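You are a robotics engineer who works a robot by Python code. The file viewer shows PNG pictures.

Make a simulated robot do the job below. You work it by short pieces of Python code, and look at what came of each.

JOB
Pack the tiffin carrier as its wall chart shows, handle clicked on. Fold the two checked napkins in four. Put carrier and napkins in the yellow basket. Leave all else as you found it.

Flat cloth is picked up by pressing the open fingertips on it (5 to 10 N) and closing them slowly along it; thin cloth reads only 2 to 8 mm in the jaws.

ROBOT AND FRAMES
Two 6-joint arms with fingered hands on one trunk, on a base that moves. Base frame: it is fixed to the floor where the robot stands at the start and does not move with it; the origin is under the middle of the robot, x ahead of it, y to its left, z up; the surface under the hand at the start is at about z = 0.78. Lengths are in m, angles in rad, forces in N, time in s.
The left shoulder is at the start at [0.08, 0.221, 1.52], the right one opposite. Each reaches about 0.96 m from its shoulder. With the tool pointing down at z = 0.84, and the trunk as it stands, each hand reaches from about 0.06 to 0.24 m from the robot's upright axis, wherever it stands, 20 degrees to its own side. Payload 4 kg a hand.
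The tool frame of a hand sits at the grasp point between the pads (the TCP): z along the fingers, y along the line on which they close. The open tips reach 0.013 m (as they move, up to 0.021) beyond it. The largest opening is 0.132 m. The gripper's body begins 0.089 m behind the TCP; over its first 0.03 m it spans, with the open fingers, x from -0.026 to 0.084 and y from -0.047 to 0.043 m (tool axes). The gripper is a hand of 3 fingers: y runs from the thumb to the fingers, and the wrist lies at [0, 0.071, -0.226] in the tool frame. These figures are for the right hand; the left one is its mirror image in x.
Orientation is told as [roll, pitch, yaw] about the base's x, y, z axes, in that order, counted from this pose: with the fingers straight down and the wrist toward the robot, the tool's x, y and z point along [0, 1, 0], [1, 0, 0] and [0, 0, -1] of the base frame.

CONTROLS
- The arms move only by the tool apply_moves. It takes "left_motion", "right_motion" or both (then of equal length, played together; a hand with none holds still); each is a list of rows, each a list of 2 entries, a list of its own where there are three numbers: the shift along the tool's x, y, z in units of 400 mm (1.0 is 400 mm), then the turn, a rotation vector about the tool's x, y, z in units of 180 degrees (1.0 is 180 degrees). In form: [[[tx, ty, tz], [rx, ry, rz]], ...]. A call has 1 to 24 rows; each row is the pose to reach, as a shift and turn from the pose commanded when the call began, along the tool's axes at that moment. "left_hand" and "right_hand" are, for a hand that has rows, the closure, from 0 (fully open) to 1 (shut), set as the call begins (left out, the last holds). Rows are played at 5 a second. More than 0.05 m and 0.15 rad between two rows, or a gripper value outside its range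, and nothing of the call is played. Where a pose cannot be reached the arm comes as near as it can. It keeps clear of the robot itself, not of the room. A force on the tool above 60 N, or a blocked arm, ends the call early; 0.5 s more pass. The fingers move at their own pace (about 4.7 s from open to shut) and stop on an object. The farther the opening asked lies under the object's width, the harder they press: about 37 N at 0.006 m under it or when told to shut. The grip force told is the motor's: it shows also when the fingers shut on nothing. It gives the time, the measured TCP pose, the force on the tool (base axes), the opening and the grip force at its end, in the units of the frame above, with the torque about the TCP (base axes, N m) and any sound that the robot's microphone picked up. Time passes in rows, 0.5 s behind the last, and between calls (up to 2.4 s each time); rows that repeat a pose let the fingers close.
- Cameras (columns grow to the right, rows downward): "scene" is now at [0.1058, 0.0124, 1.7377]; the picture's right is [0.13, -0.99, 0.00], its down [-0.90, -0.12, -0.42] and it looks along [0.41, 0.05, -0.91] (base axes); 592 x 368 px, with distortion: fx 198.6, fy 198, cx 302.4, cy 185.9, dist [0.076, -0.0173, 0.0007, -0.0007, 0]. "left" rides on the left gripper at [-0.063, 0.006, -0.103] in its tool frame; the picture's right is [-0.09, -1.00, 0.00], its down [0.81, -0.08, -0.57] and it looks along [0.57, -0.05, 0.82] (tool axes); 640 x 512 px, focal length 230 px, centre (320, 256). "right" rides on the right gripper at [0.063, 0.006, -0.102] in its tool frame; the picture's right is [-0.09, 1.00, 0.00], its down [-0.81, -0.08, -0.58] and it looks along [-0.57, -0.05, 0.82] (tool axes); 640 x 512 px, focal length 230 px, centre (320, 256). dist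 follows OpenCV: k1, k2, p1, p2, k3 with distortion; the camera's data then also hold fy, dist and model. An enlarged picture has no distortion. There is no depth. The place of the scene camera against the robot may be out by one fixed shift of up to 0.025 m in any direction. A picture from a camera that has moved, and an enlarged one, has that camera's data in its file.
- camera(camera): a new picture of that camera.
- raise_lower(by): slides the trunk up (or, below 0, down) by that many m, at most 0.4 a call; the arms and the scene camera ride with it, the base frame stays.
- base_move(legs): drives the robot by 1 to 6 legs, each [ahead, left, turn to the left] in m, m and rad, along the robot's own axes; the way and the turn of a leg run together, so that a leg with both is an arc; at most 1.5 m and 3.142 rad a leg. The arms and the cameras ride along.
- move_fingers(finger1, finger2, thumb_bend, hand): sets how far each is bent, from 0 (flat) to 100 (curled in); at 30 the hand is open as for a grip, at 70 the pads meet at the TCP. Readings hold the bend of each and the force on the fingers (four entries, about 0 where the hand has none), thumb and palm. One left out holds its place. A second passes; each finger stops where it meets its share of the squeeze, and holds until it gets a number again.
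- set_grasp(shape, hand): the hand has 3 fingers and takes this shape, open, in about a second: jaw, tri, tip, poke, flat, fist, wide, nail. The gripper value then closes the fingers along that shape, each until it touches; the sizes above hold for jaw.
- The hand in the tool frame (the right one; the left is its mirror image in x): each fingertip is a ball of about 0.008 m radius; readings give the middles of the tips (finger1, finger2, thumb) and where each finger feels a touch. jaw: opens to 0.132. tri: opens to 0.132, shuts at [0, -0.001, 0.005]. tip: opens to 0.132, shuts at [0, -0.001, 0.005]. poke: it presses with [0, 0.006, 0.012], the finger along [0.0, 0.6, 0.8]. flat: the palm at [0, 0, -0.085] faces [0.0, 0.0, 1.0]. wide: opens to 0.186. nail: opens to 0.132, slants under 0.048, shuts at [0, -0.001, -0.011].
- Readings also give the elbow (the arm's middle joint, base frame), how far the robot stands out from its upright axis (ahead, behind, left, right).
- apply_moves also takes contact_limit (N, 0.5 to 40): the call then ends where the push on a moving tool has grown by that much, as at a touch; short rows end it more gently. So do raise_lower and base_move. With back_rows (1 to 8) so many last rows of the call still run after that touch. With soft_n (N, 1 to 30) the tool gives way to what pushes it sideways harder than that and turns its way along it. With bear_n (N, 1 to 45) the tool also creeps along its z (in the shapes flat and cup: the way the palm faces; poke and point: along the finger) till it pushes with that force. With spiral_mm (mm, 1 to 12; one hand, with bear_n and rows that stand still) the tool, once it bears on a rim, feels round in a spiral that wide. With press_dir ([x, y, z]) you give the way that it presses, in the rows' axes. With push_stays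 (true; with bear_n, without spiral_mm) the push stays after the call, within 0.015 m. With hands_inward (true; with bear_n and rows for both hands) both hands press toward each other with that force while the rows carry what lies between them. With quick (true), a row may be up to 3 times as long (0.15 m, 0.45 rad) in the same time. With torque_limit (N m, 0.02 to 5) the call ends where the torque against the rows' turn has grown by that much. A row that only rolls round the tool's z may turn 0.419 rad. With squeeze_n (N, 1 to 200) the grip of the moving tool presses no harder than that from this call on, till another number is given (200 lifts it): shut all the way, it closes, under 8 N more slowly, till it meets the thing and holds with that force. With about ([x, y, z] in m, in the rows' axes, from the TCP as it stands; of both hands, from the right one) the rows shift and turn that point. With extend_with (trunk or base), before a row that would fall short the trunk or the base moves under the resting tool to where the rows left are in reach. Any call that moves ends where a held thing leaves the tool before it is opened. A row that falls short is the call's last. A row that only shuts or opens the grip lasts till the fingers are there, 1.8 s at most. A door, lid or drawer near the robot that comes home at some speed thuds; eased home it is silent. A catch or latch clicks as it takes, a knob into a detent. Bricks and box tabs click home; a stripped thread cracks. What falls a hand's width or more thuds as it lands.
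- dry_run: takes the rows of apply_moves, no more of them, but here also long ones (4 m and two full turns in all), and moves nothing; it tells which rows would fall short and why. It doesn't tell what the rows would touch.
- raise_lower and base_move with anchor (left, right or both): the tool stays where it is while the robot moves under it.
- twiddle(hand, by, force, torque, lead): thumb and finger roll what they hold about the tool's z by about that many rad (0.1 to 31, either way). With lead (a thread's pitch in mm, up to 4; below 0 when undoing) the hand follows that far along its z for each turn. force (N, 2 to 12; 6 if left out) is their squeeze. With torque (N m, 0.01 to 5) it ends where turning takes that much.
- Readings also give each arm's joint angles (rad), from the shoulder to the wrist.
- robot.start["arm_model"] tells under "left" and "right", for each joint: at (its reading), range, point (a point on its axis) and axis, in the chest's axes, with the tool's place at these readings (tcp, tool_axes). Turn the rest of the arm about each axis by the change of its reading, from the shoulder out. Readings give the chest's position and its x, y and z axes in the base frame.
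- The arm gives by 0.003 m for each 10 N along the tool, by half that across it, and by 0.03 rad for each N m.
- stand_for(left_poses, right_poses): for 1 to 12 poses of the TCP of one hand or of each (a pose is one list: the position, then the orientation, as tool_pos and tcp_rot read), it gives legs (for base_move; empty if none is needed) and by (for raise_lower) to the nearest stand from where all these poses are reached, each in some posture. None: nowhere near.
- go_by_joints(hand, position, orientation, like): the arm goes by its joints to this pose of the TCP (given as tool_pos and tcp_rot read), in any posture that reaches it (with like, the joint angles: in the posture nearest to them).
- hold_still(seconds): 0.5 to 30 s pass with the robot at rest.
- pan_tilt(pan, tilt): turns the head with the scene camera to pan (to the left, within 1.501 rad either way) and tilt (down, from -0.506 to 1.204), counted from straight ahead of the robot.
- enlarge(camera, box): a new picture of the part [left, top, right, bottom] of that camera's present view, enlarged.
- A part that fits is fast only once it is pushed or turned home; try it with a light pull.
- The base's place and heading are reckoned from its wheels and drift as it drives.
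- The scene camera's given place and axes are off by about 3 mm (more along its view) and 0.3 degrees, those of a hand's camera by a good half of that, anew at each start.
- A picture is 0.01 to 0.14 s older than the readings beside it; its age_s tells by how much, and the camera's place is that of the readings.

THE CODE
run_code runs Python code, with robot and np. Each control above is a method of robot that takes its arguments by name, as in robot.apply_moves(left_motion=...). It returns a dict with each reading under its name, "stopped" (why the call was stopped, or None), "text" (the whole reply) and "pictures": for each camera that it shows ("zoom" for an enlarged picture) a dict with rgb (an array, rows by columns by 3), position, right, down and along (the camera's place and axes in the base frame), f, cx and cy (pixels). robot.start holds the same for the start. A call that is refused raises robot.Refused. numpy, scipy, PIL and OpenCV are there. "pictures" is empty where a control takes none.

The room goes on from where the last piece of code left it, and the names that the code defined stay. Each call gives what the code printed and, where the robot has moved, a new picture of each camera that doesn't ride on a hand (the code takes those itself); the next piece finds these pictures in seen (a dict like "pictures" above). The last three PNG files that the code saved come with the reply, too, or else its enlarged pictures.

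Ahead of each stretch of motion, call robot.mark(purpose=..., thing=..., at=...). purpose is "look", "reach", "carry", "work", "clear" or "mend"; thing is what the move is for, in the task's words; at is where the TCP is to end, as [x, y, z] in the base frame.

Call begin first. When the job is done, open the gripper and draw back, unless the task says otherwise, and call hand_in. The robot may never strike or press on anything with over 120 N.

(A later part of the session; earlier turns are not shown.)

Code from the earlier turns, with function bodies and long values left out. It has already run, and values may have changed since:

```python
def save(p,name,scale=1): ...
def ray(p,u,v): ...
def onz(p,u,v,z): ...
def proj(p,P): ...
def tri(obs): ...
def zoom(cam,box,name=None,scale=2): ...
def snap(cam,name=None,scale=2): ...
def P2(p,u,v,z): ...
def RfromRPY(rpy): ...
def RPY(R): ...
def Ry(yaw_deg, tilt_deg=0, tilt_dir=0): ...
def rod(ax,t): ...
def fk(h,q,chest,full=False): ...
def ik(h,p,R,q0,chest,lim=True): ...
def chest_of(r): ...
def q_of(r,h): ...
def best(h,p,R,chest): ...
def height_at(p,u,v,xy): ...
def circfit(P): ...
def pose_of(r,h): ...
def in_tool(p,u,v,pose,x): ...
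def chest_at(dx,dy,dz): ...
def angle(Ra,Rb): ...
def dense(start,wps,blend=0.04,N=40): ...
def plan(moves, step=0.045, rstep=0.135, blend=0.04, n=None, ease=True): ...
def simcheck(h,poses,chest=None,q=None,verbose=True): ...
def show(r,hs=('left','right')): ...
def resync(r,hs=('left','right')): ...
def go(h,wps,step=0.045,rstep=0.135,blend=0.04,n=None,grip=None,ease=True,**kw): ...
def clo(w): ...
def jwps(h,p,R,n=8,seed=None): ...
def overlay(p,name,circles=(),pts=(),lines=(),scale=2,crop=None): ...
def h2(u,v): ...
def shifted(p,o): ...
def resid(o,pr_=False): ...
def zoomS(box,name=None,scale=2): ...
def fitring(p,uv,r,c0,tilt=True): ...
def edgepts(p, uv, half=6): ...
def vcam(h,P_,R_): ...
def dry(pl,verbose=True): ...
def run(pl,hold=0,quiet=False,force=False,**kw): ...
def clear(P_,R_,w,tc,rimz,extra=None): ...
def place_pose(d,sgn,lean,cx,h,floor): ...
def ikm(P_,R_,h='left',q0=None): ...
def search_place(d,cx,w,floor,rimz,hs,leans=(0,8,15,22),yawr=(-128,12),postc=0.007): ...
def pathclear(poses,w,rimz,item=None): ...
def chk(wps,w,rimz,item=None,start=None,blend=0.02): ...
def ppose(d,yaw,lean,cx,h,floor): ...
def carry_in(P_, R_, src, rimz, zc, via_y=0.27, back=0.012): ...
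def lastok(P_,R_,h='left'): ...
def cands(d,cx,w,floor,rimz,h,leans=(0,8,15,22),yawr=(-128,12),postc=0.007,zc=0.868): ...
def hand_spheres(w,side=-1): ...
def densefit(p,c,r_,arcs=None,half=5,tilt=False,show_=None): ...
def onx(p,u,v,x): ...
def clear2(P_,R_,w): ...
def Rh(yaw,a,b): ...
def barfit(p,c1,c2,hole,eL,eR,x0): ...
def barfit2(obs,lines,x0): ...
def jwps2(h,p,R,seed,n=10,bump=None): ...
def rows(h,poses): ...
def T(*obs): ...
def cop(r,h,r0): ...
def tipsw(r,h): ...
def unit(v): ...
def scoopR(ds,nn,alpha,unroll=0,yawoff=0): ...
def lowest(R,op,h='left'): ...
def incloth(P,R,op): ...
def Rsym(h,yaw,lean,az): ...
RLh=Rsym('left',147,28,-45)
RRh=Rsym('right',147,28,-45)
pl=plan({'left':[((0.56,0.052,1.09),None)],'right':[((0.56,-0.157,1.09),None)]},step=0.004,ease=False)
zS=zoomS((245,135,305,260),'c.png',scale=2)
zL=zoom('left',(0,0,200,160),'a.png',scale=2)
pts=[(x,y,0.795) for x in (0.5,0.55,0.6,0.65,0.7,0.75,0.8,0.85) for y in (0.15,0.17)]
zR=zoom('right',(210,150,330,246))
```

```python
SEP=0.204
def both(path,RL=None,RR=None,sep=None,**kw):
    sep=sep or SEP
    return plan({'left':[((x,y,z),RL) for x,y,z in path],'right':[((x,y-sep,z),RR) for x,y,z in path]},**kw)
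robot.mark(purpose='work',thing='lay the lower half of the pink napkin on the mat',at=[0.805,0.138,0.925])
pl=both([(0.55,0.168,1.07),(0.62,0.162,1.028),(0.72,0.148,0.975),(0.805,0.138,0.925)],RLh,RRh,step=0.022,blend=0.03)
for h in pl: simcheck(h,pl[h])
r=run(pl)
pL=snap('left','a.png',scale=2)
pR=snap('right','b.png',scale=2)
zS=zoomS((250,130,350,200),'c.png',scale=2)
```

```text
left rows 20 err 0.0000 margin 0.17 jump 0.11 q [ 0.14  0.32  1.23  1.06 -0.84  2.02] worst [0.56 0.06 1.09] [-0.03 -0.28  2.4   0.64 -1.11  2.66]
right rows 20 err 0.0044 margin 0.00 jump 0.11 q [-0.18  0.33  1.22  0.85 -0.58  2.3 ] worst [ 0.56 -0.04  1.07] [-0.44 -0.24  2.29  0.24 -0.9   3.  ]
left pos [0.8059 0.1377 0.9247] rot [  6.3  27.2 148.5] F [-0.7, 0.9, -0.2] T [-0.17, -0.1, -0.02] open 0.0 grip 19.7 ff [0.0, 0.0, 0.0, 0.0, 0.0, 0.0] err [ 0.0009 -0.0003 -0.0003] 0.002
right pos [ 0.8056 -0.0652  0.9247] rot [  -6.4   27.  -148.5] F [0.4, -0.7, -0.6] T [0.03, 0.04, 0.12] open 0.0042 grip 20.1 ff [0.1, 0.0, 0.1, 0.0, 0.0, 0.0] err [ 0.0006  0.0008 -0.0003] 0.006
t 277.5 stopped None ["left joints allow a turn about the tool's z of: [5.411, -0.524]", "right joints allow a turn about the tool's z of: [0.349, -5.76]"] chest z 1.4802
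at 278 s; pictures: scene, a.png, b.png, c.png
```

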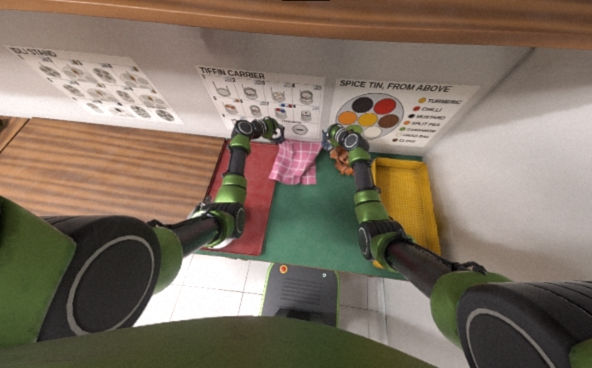

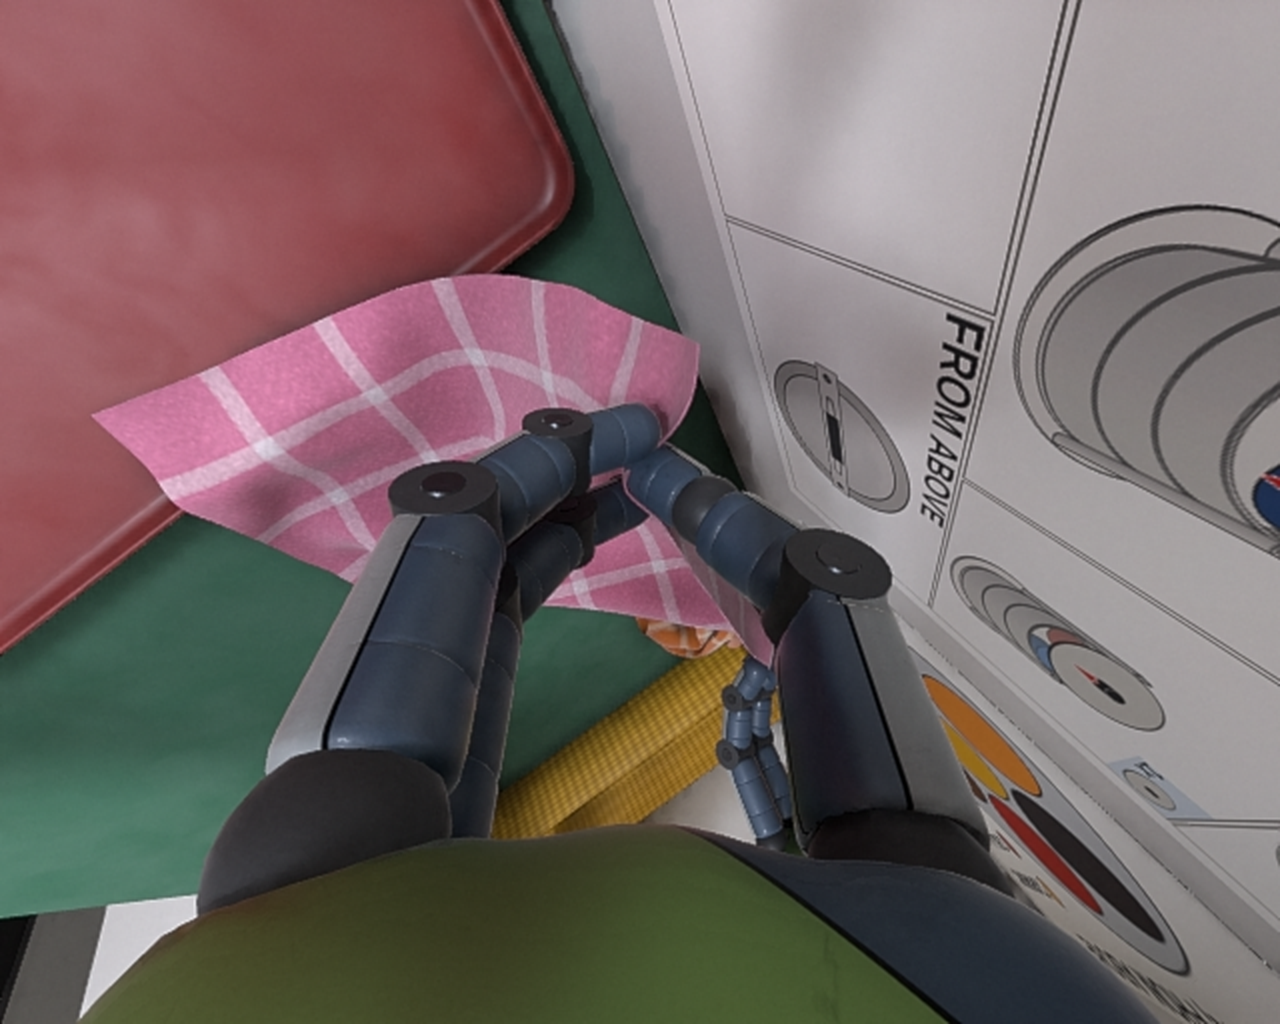

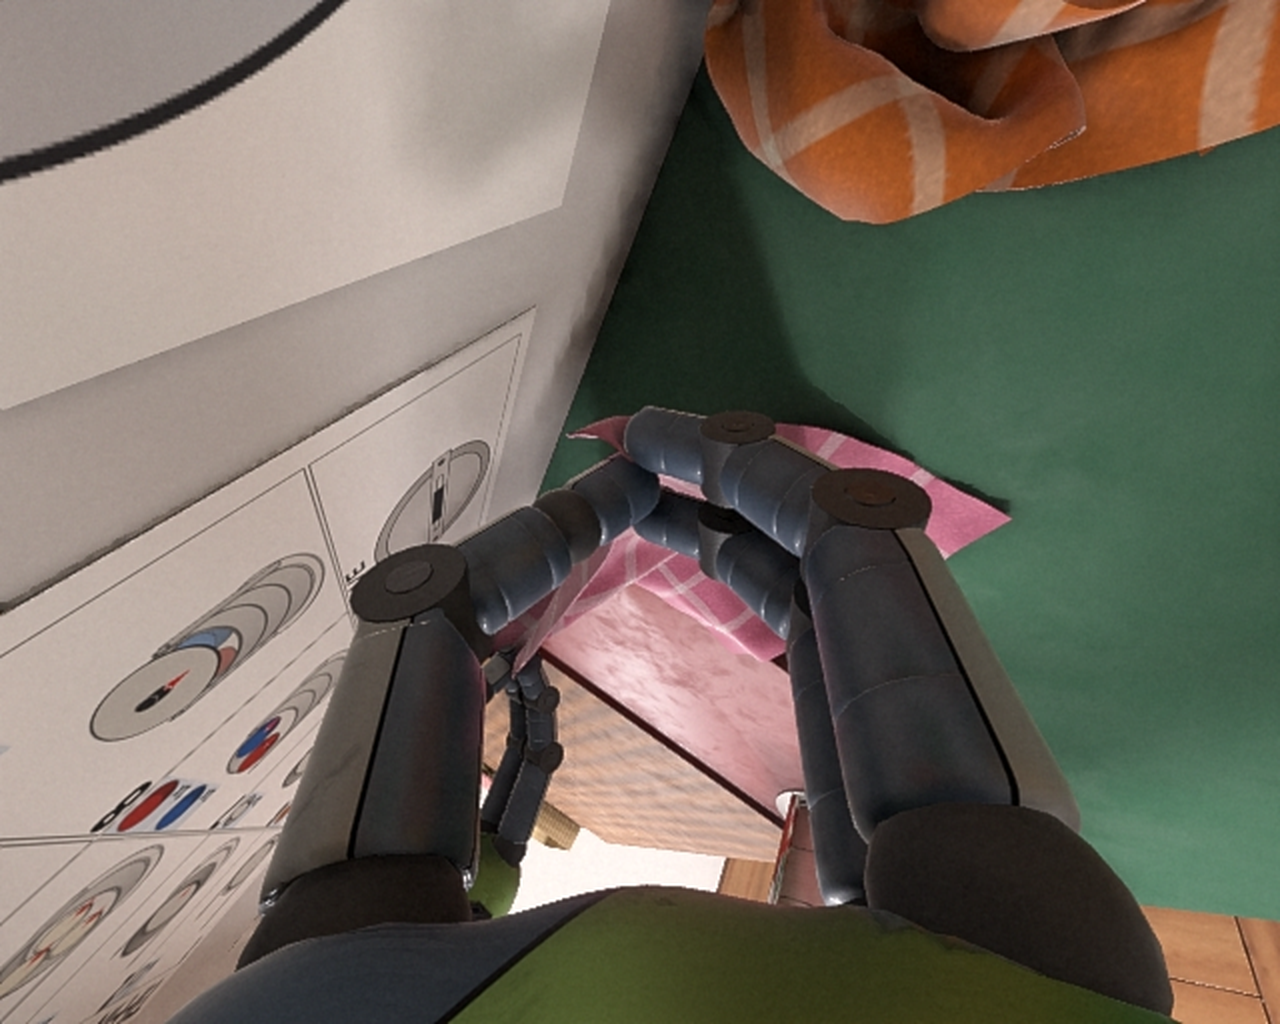

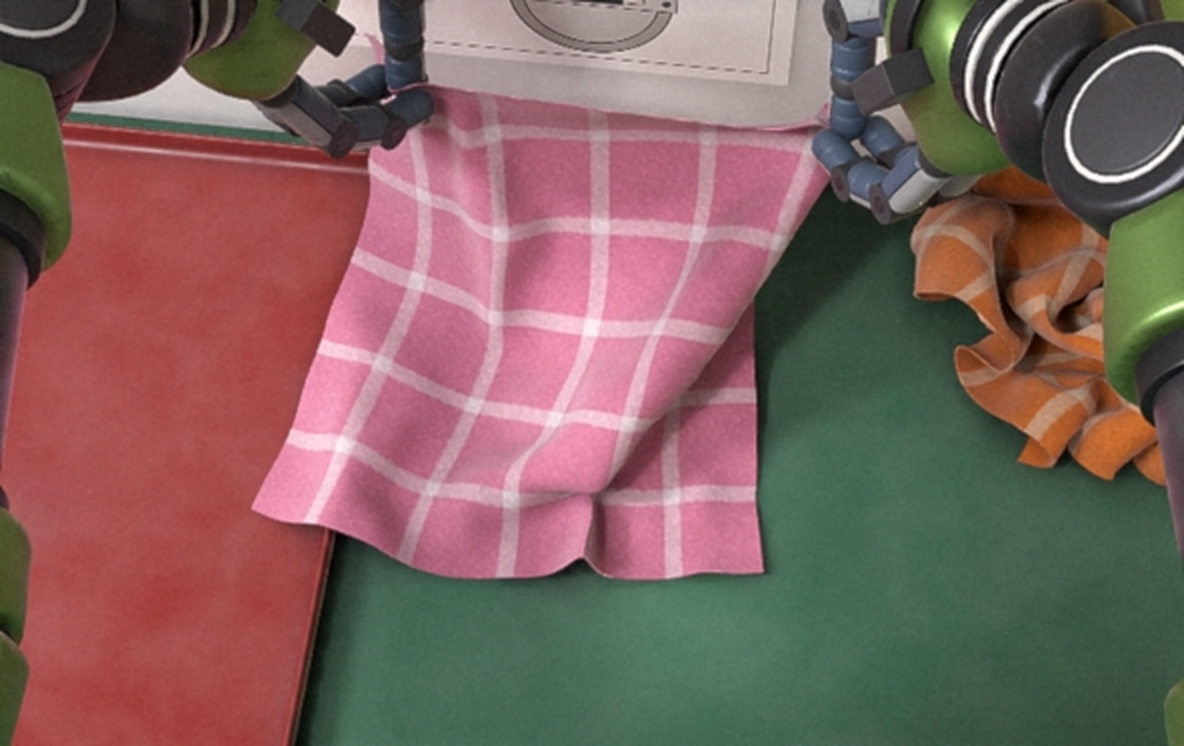

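```python
print('BL',T((zS,252,510),(pL,93,415)))
print('BL1',T((zS,312,522),(pL,170,488)))
print('L1',T((zS,290,437),(pL,205,372)))
print('L2',T((zS,319,348),(pL,321,321)))
print('L3',T((zS,354,257),(pL,440,279)))
print('TL',T((zS,364,35),(pL,699,343)))
print('BR',T((zS,763,572),(pR,1012,518)))
print('R1',T((zS,757,494),(pR,918,470)))
print('R2',T((zS,757,396),(pR,835,434)))
for uv in [(405,562),(505,577),(582,560),(673,576)]: print(P2(zS,*uv,0.782).round(3))
print('TR',T((zS,830,103),(pR,567,436)))
```

```text
BL (array([0.656 , 0.1933, 0.7827]), [0.002, 0.002])
BL1 (array([0.6489, 0.1618, 0.7923]), [0.0018, 0.0018])
L1 (array([0.6963, 0.1834, 0.7846]), [0.0012, 0.0012])
L2 (array([0.7436, 0.1768, 0.7922]), [0.0018, 0.0018])
L3 (array([0.7904, 0.1673, 0.8041]), [0.0011, 0.0011])
TL (array([0.8352, 0.1586, 0.9185]), [0.0007, 0.0007])
BR (array([ 0.6527, -0.051 ,  0.7861]), [0.0008, 0.0008])
R1 (array([ 0.6974, -0.042 ,  0.7809]), [0.0015, 0.0015])
R2 (array([ 0.7438, -0.0371,  0.7933]), [0.0007, 0.0007])
[0.638 0.118 0.782]
[0.637 0.07  0.782]
[0.65  0.035 0.782]
[ 0.647 -0.009  0.782]
TR (array([ 0.8298, -0.0539,  0.9144]), [0.002, 0.002])
at 278 s; pictures: none, as the robot has not moved
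```

```python
robot.mark(purpose='work',thing='fold the pink napkin in half toward me',at=[0.70,0.155,0.87])
pl=both([(0.828,0.157,0.90),(0.80,0.157,0.888),(0.755,0.156,0.892),(0.705,0.155,0.872)],RLh,RRh,step=0.015,blend=0.02)
r=run(pl)
pL=snap('left','a.png',scale=2)
pR=snap('right','b.png',scale=2)
zS=zoomS((250,130,350,200),'c.png',scale=2)
```

```text
left pos [0.7064 0.1546 0.8713] rot [  6.3  27.2 148.6] F [-0.2, 0.8, -0.8] T [-0.17, -0.1, -0.03] open 0.0 grip 20.4 ff [0.1, 0.0, 0.0, 0.0, 0.0, 0.0] err [ 0.0014 -0.0004 -0.0007] 0.003
right pos [ 0.7057 -0.0484  0.872 ] rot [  -6.4   27.  -148.5] F [1.5, -1.0, 0.0] T [0.07, 0.23, 0.21] open 0.0042 grip 20.3 ff [0.0, 0.0, 0.1, 0.1, 0.0, 0.1] err [0.0007 0.0006 0.    ] 0.006
t 280.7 stopped None ["left joints allow a turn about the tool's z of: [5.411, -0.698]", "right joints allow a turn about the tool's z of: [0.175, -5.76]"] chest z 1.4802
at 281 s; pictures: scene, a.png, b.png, c.png
```

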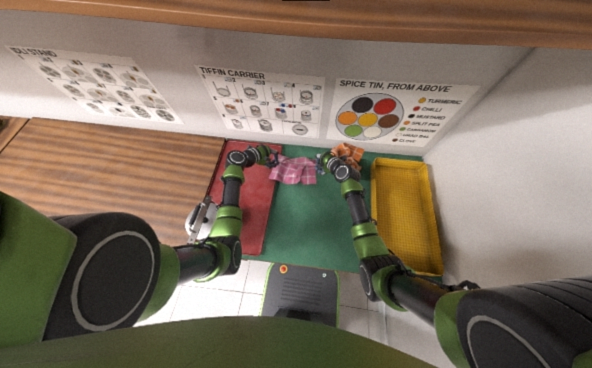

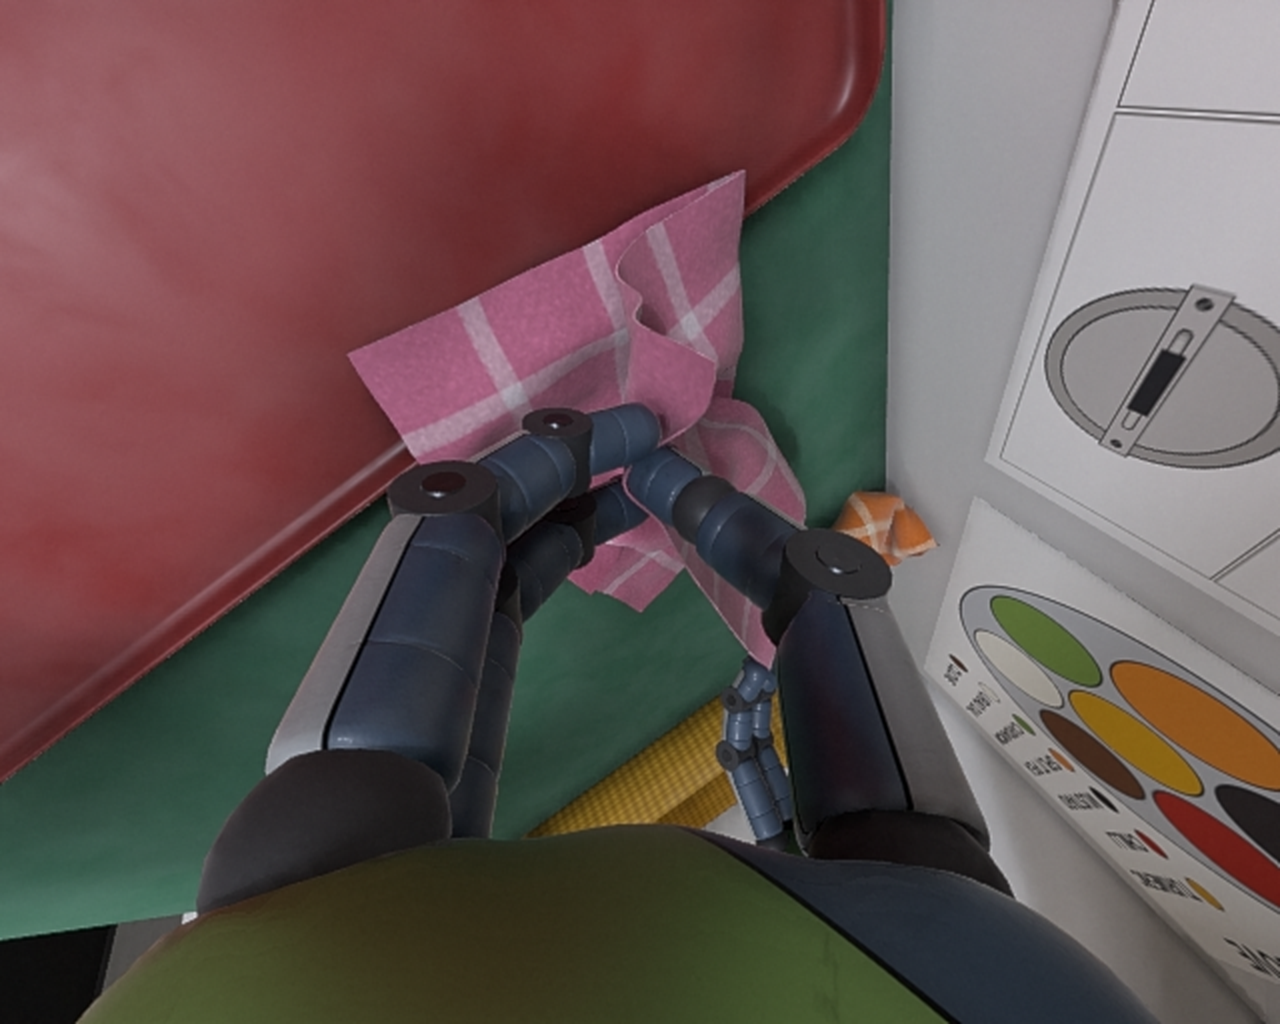

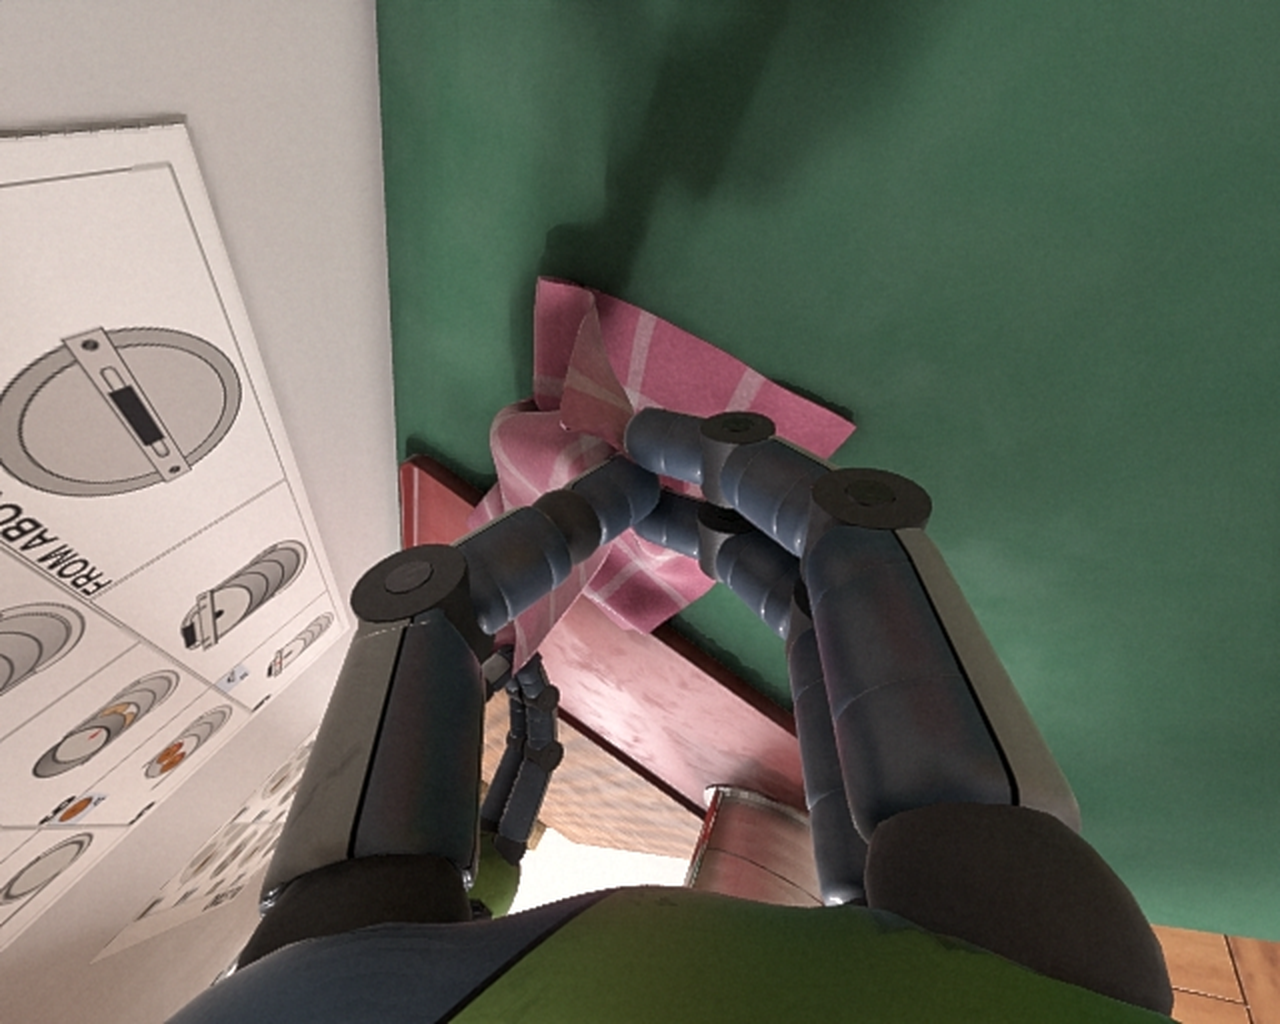

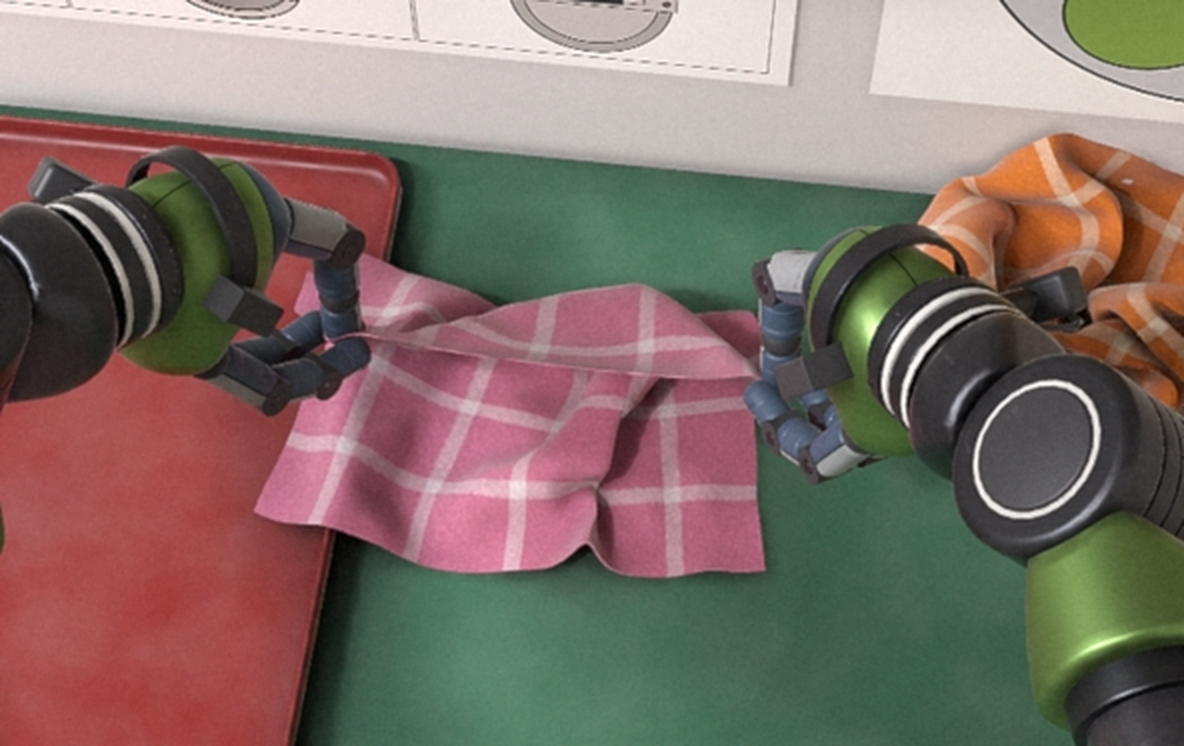

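```python
print(lowest(RLh,0.0),lowest(RLh,0.025))
robot.mark(purpose='work',thing='fold the pink napkin in half toward me',at=[0.657,0.157,0.823])
pl=plan({'left':[((0.672,0.157,0.845),RLh),((0.657,0.157,0.824),RLh)],'right':[((0.672,-0.046,0.838),RRh),((0.657,-0.045,0.806),RRh)]},step=0.012,blend=0.015)
r=run(pl)
pL=snap('left','a.png',scale=2)
pR=snap('right','b.png',scale=2)
zS=zoomS((260,140,340,195),'c.png',scale=2)
```

```text
{'tip': np.float64(-0.019), 'dip': np.float64(-0.0155), 'pip': np.float64(-0.0023), 'thumb': np.float64(-0.0091), 'tdip': np.float64(0.0122), 'tpip': np.float64(0.0409), 'cam': np.float64(0.0566)} {'tip': np.float64(-0.0247), 'dip': np.float64(-0.0212), 'pip': np.float64(-0.008), 'thumb': np.float64(-0.0034), 'tdip': np.float64(0.018), 'tpip': np.float64(0.0466), 'cam': np.float64(0.0566)}
left pos [0.6586 0.1567 0.824 ] rot [  6.3  27.2 148.6] F [-0.1, 0.8, 0.0] T [-0.12, -0.03, -0.03] open 0.0 grip 20.0 ff [0.1, 0.0, 0.0, 0.0, 0.1, 0.1] err [ 0.0016 -0.0003  0.    ] 0.003
right pos [ 0.6568 -0.0447  0.8059] rot [  -6.4   27.  -148.5] F [1.3, -1.1, 0.1] T [0.06, 0.21, 0.2] open 0.0042 grip 19.9 ff [0.0, 0.0, 0.1, 0.0, 0.0, 0.1] err [-0.0002  0.0003 -0.0001] 0.006
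t 282.9 stopped None ["left joints allow a turn about the tool's z of: [5.236, -0.524]", "right joints allow a turn about the tool's z of: [0.0, -5.76]"] chest z 1.4802
at 283 s; pictures: scene, a.png, b.png, c.png
```

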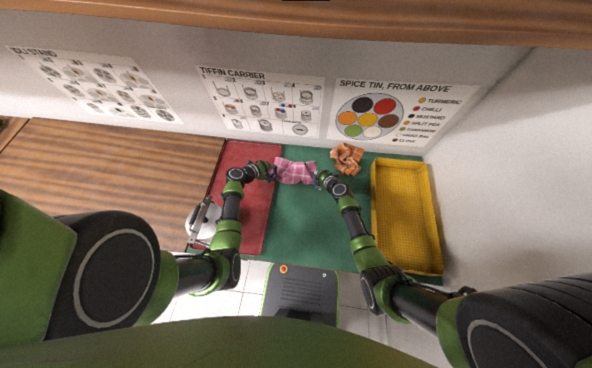

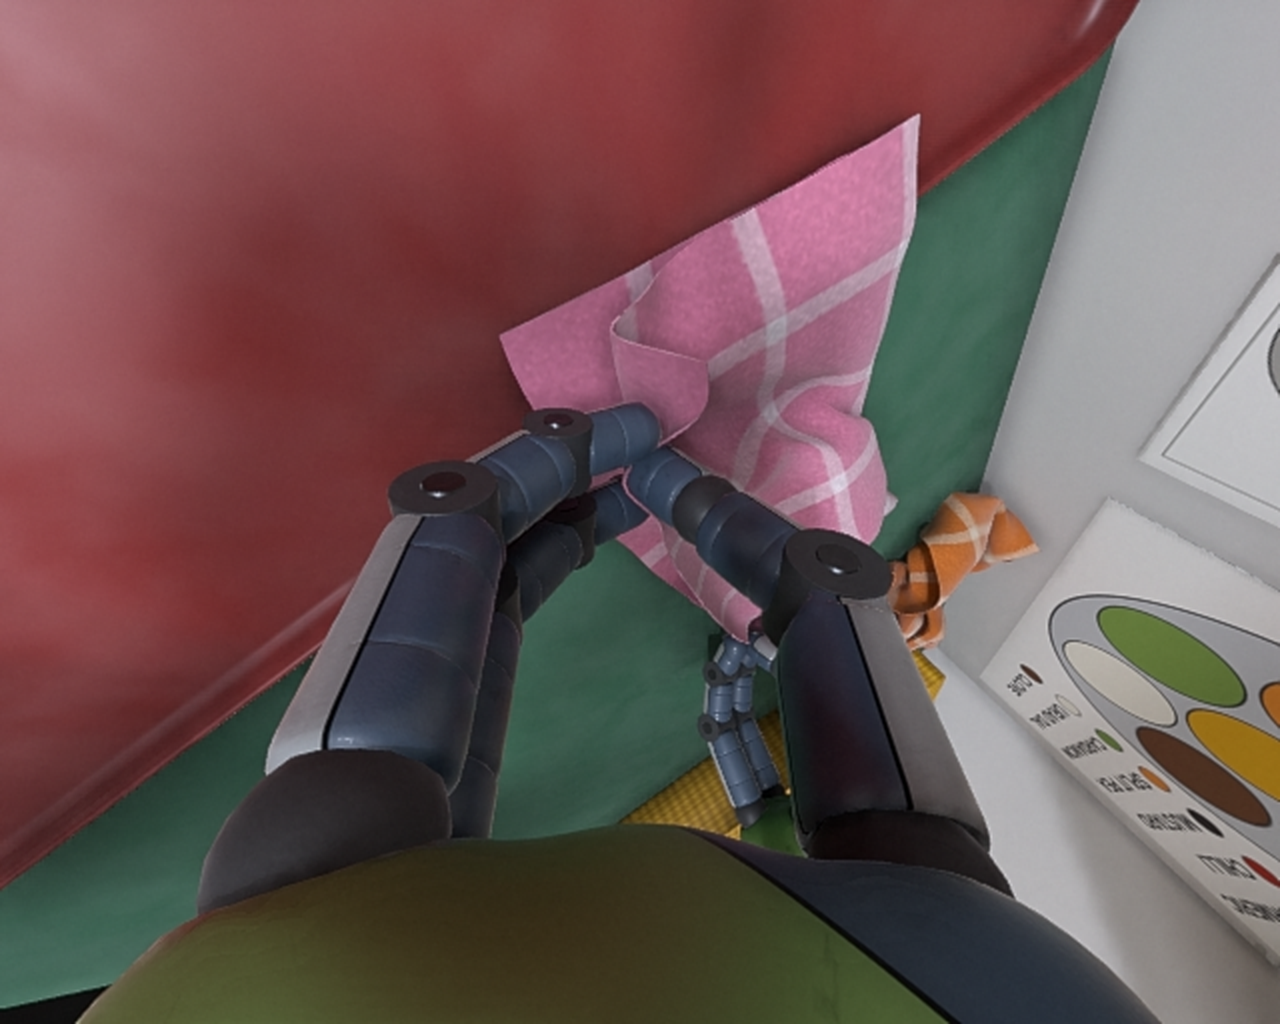

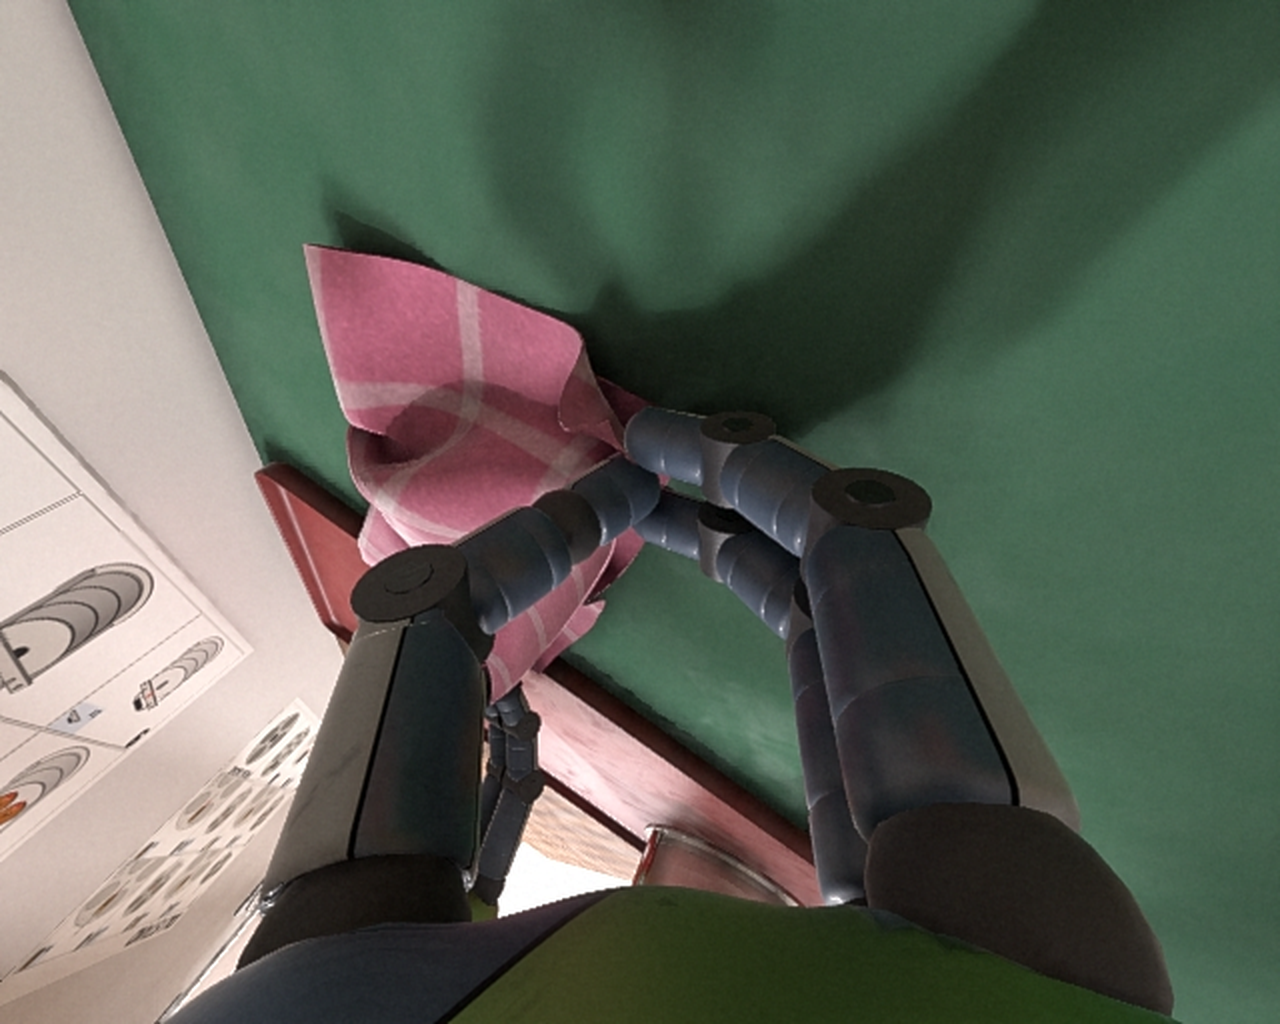

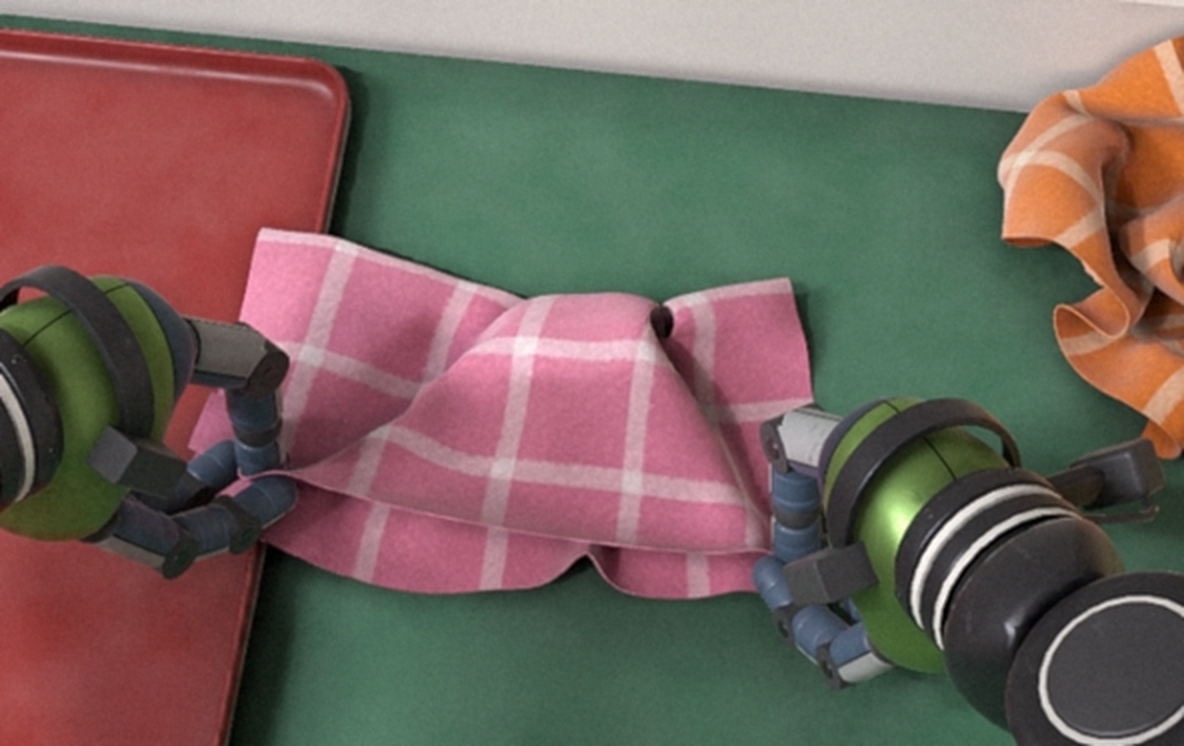

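```python
robot.mark(purpose='clear',thing='let go of the pink napkin corners',at=[0.645,0.160,0.83])
pl=plan({'left':[((0.652,0.159,0.829),RLh)],'right':[((0.652,-0.047,0.810),RRh)]},step=0.003,ease=False)
r=run(pl,hold=3,left_hand=clo(0.032),right_hand=clo(0.032))
pL=snap('left','a.png',scale=2)
pR=snap('right','b.png',scale=2)
zS=zoomS((260,140,340,195),'c.png',scale=2)
```

```text
left pos [0.6537 0.1586 0.8285] rot [  6.3  27.2 148.6] F [0.0, 1.0, -1.0] T [-0.2, -0.08, -0.06] open 0.0335 grip 0.0 ff [0.0, 0.0, 0.0, 0.0, 0.1, 0.1] err [ 0.0017 -0.0004 -0.0005] 0.003
right pos [ 0.6516 -0.047   0.8099] rot [  -6.4   27.  -148.5] F [1.1, -1.2, -0.5] T [0.11, 0.12, 0.17] open 0.0328 grip 0.1 ff [0.0, 0.0, 0.0, 0.0, 0.0, 0.1] err [-0.0004  0.     -0.0001] 0.006
t 284.2 stopped None ["left joints allow a turn about the tool's z of: [5.236, -0.524]", "right joints allow a turn about the tool's z of: [0.0, -5.76]"] chest z 1.4802
at 284 s; pictures: scene, a.png, b.png, c.png
```

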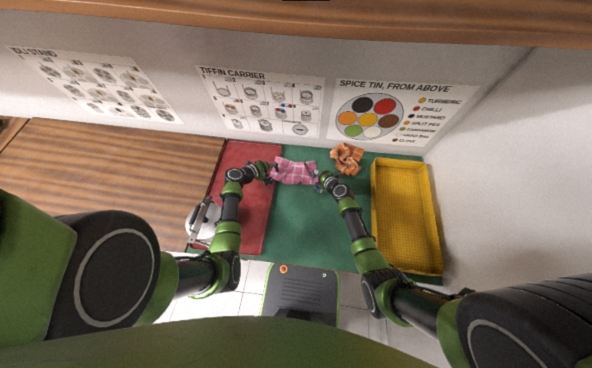

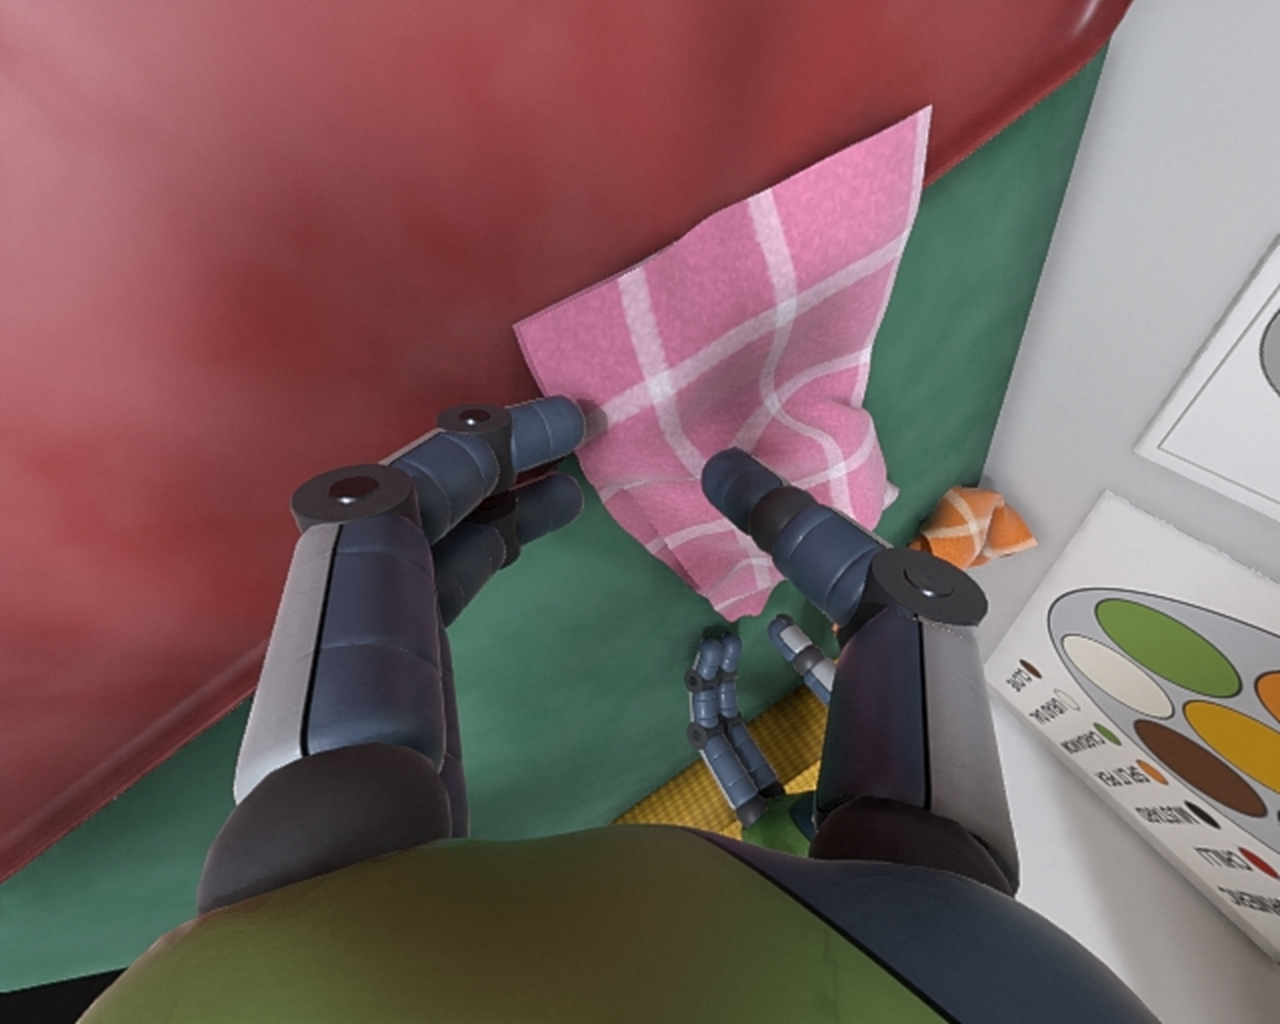

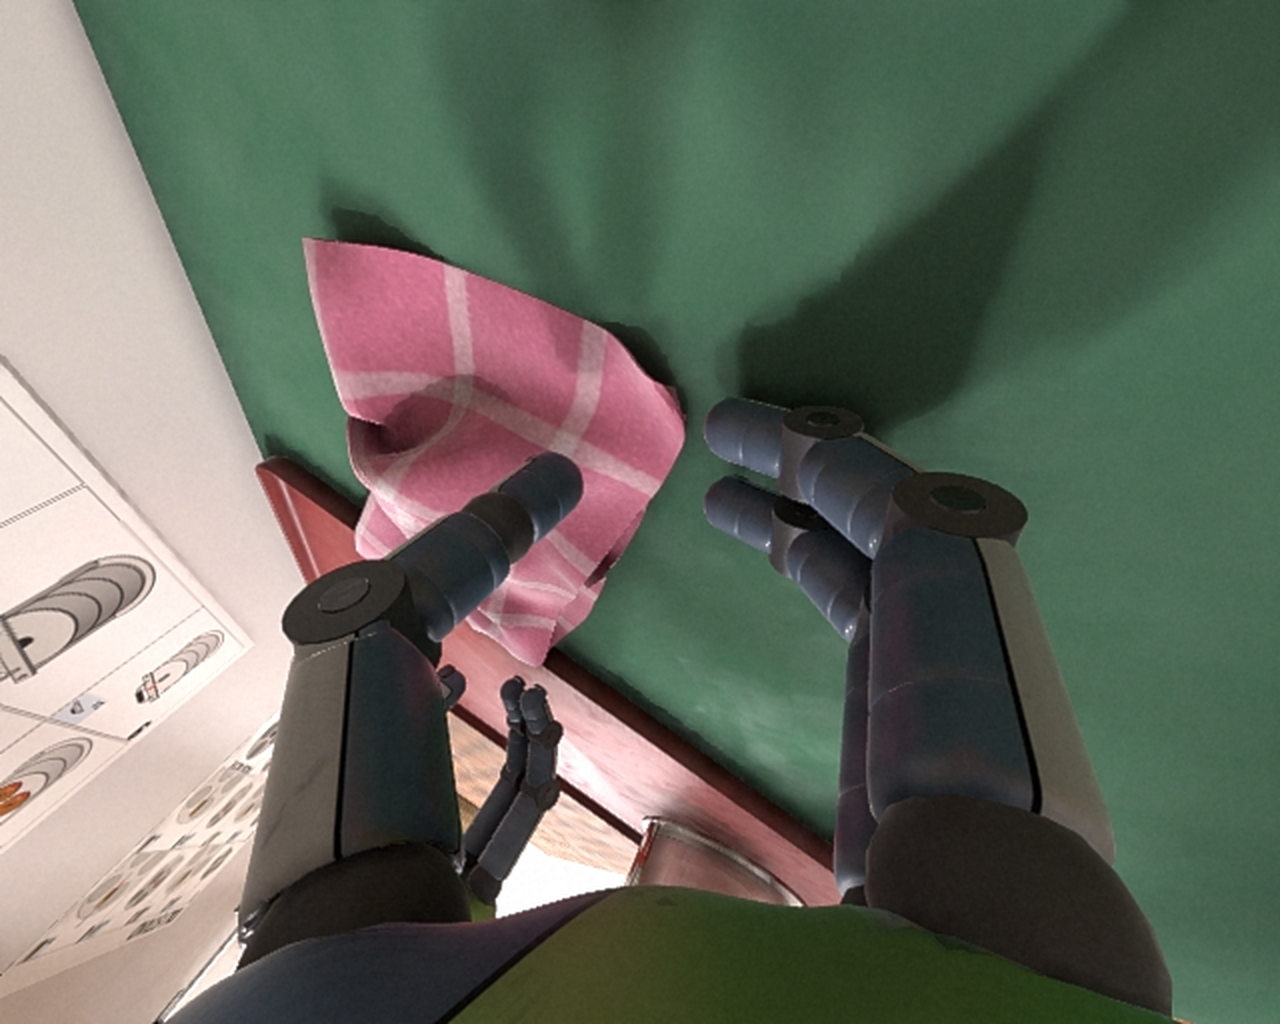

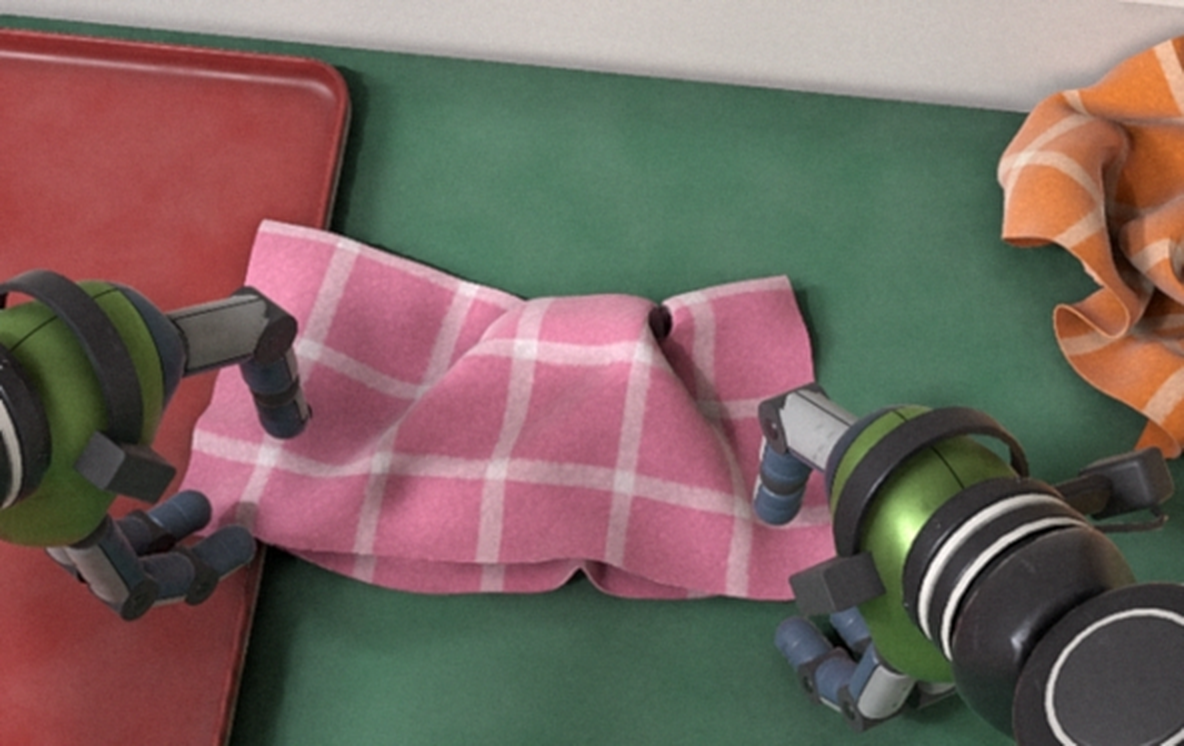

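```python
print('crease L',T((zS,263,220),(pL,931,105)))
print('L stripe2',T((zS,241,322),(pL,762,190)), P2(pL,762,190,0.80).round(3))
print('L stripe1',T((zS,196,440),(pL,632,268)))
print('L corner',P2(pL,513,327,0.795).round(3),P2(pL,513,327,0.80).round(3))
print('L cross a',T((zS,308,350),(pL,785,313)))
print('L cross b',T((zS,267,455),(pL,660,385)))
print('crease R',T((zS,787,276),(pR,303,238)))
print('R s2',P2(pR,453,266,0.785).round(3),'R s1',P2(pR,593,322,0.79).round(3),'R c',P2(pR,680,395,0.785).round(3),P2(pR,685,435,0.785).round(3))
print('R cross',T((zS,742,510),(pR,568,443)))
print('bulge',T((zS,525,347),(pL,838,467)),T((zS,645,352),(pR,388,490)))
zR=zoom('right',(260,140,380,236),'b.png',scale=2)
zL=zoom('left',(240,40,480,232),'a.png',scale=2)
```

```text
crease L (array([0.7793, 0.1777, 0.7961]), [0.001, 0.001])
L stripe2 (array([0.7353, 0.1798, 0.785 ]), [0.0041, 0.0041]) [0.721 0.189 0.8  ]
L stripe1 (array([0.6853, 0.1867, 0.7885]), [0.0006, 0.0006])
L corner [0.651 0.195 0.795] [0.651 0.198 0.8  ]
L cross a (array([0.7234, 0.1498, 0.7977]), [0.0004, 0.0004])
L cross b (array([0.6766, 0.1567, 0.7985]), [0.0001, 0.0001])
crease R (array([ 0.7838, -0.0275,  0.792 ]), [0.0005, 0.0005])
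R s2 [ 0.733 -0.048  0.785] R s1 [ 0.686 -0.064  0.79 ] R c [ 0.657 -0.059  0.785] [ 0.65  -0.048  0.785]
R cross (array([ 0.6798, -0.022 ,  0.7916]), [0.0007, 0.0007])
bulge (array([0.731 , 0.067 , 0.8058]), [0.0002, 0.0002]) (array([0.7245, 0.0208, 0.8219]), [0.001, 0.001])
at 284 s; pictures: b.png, a.png
```

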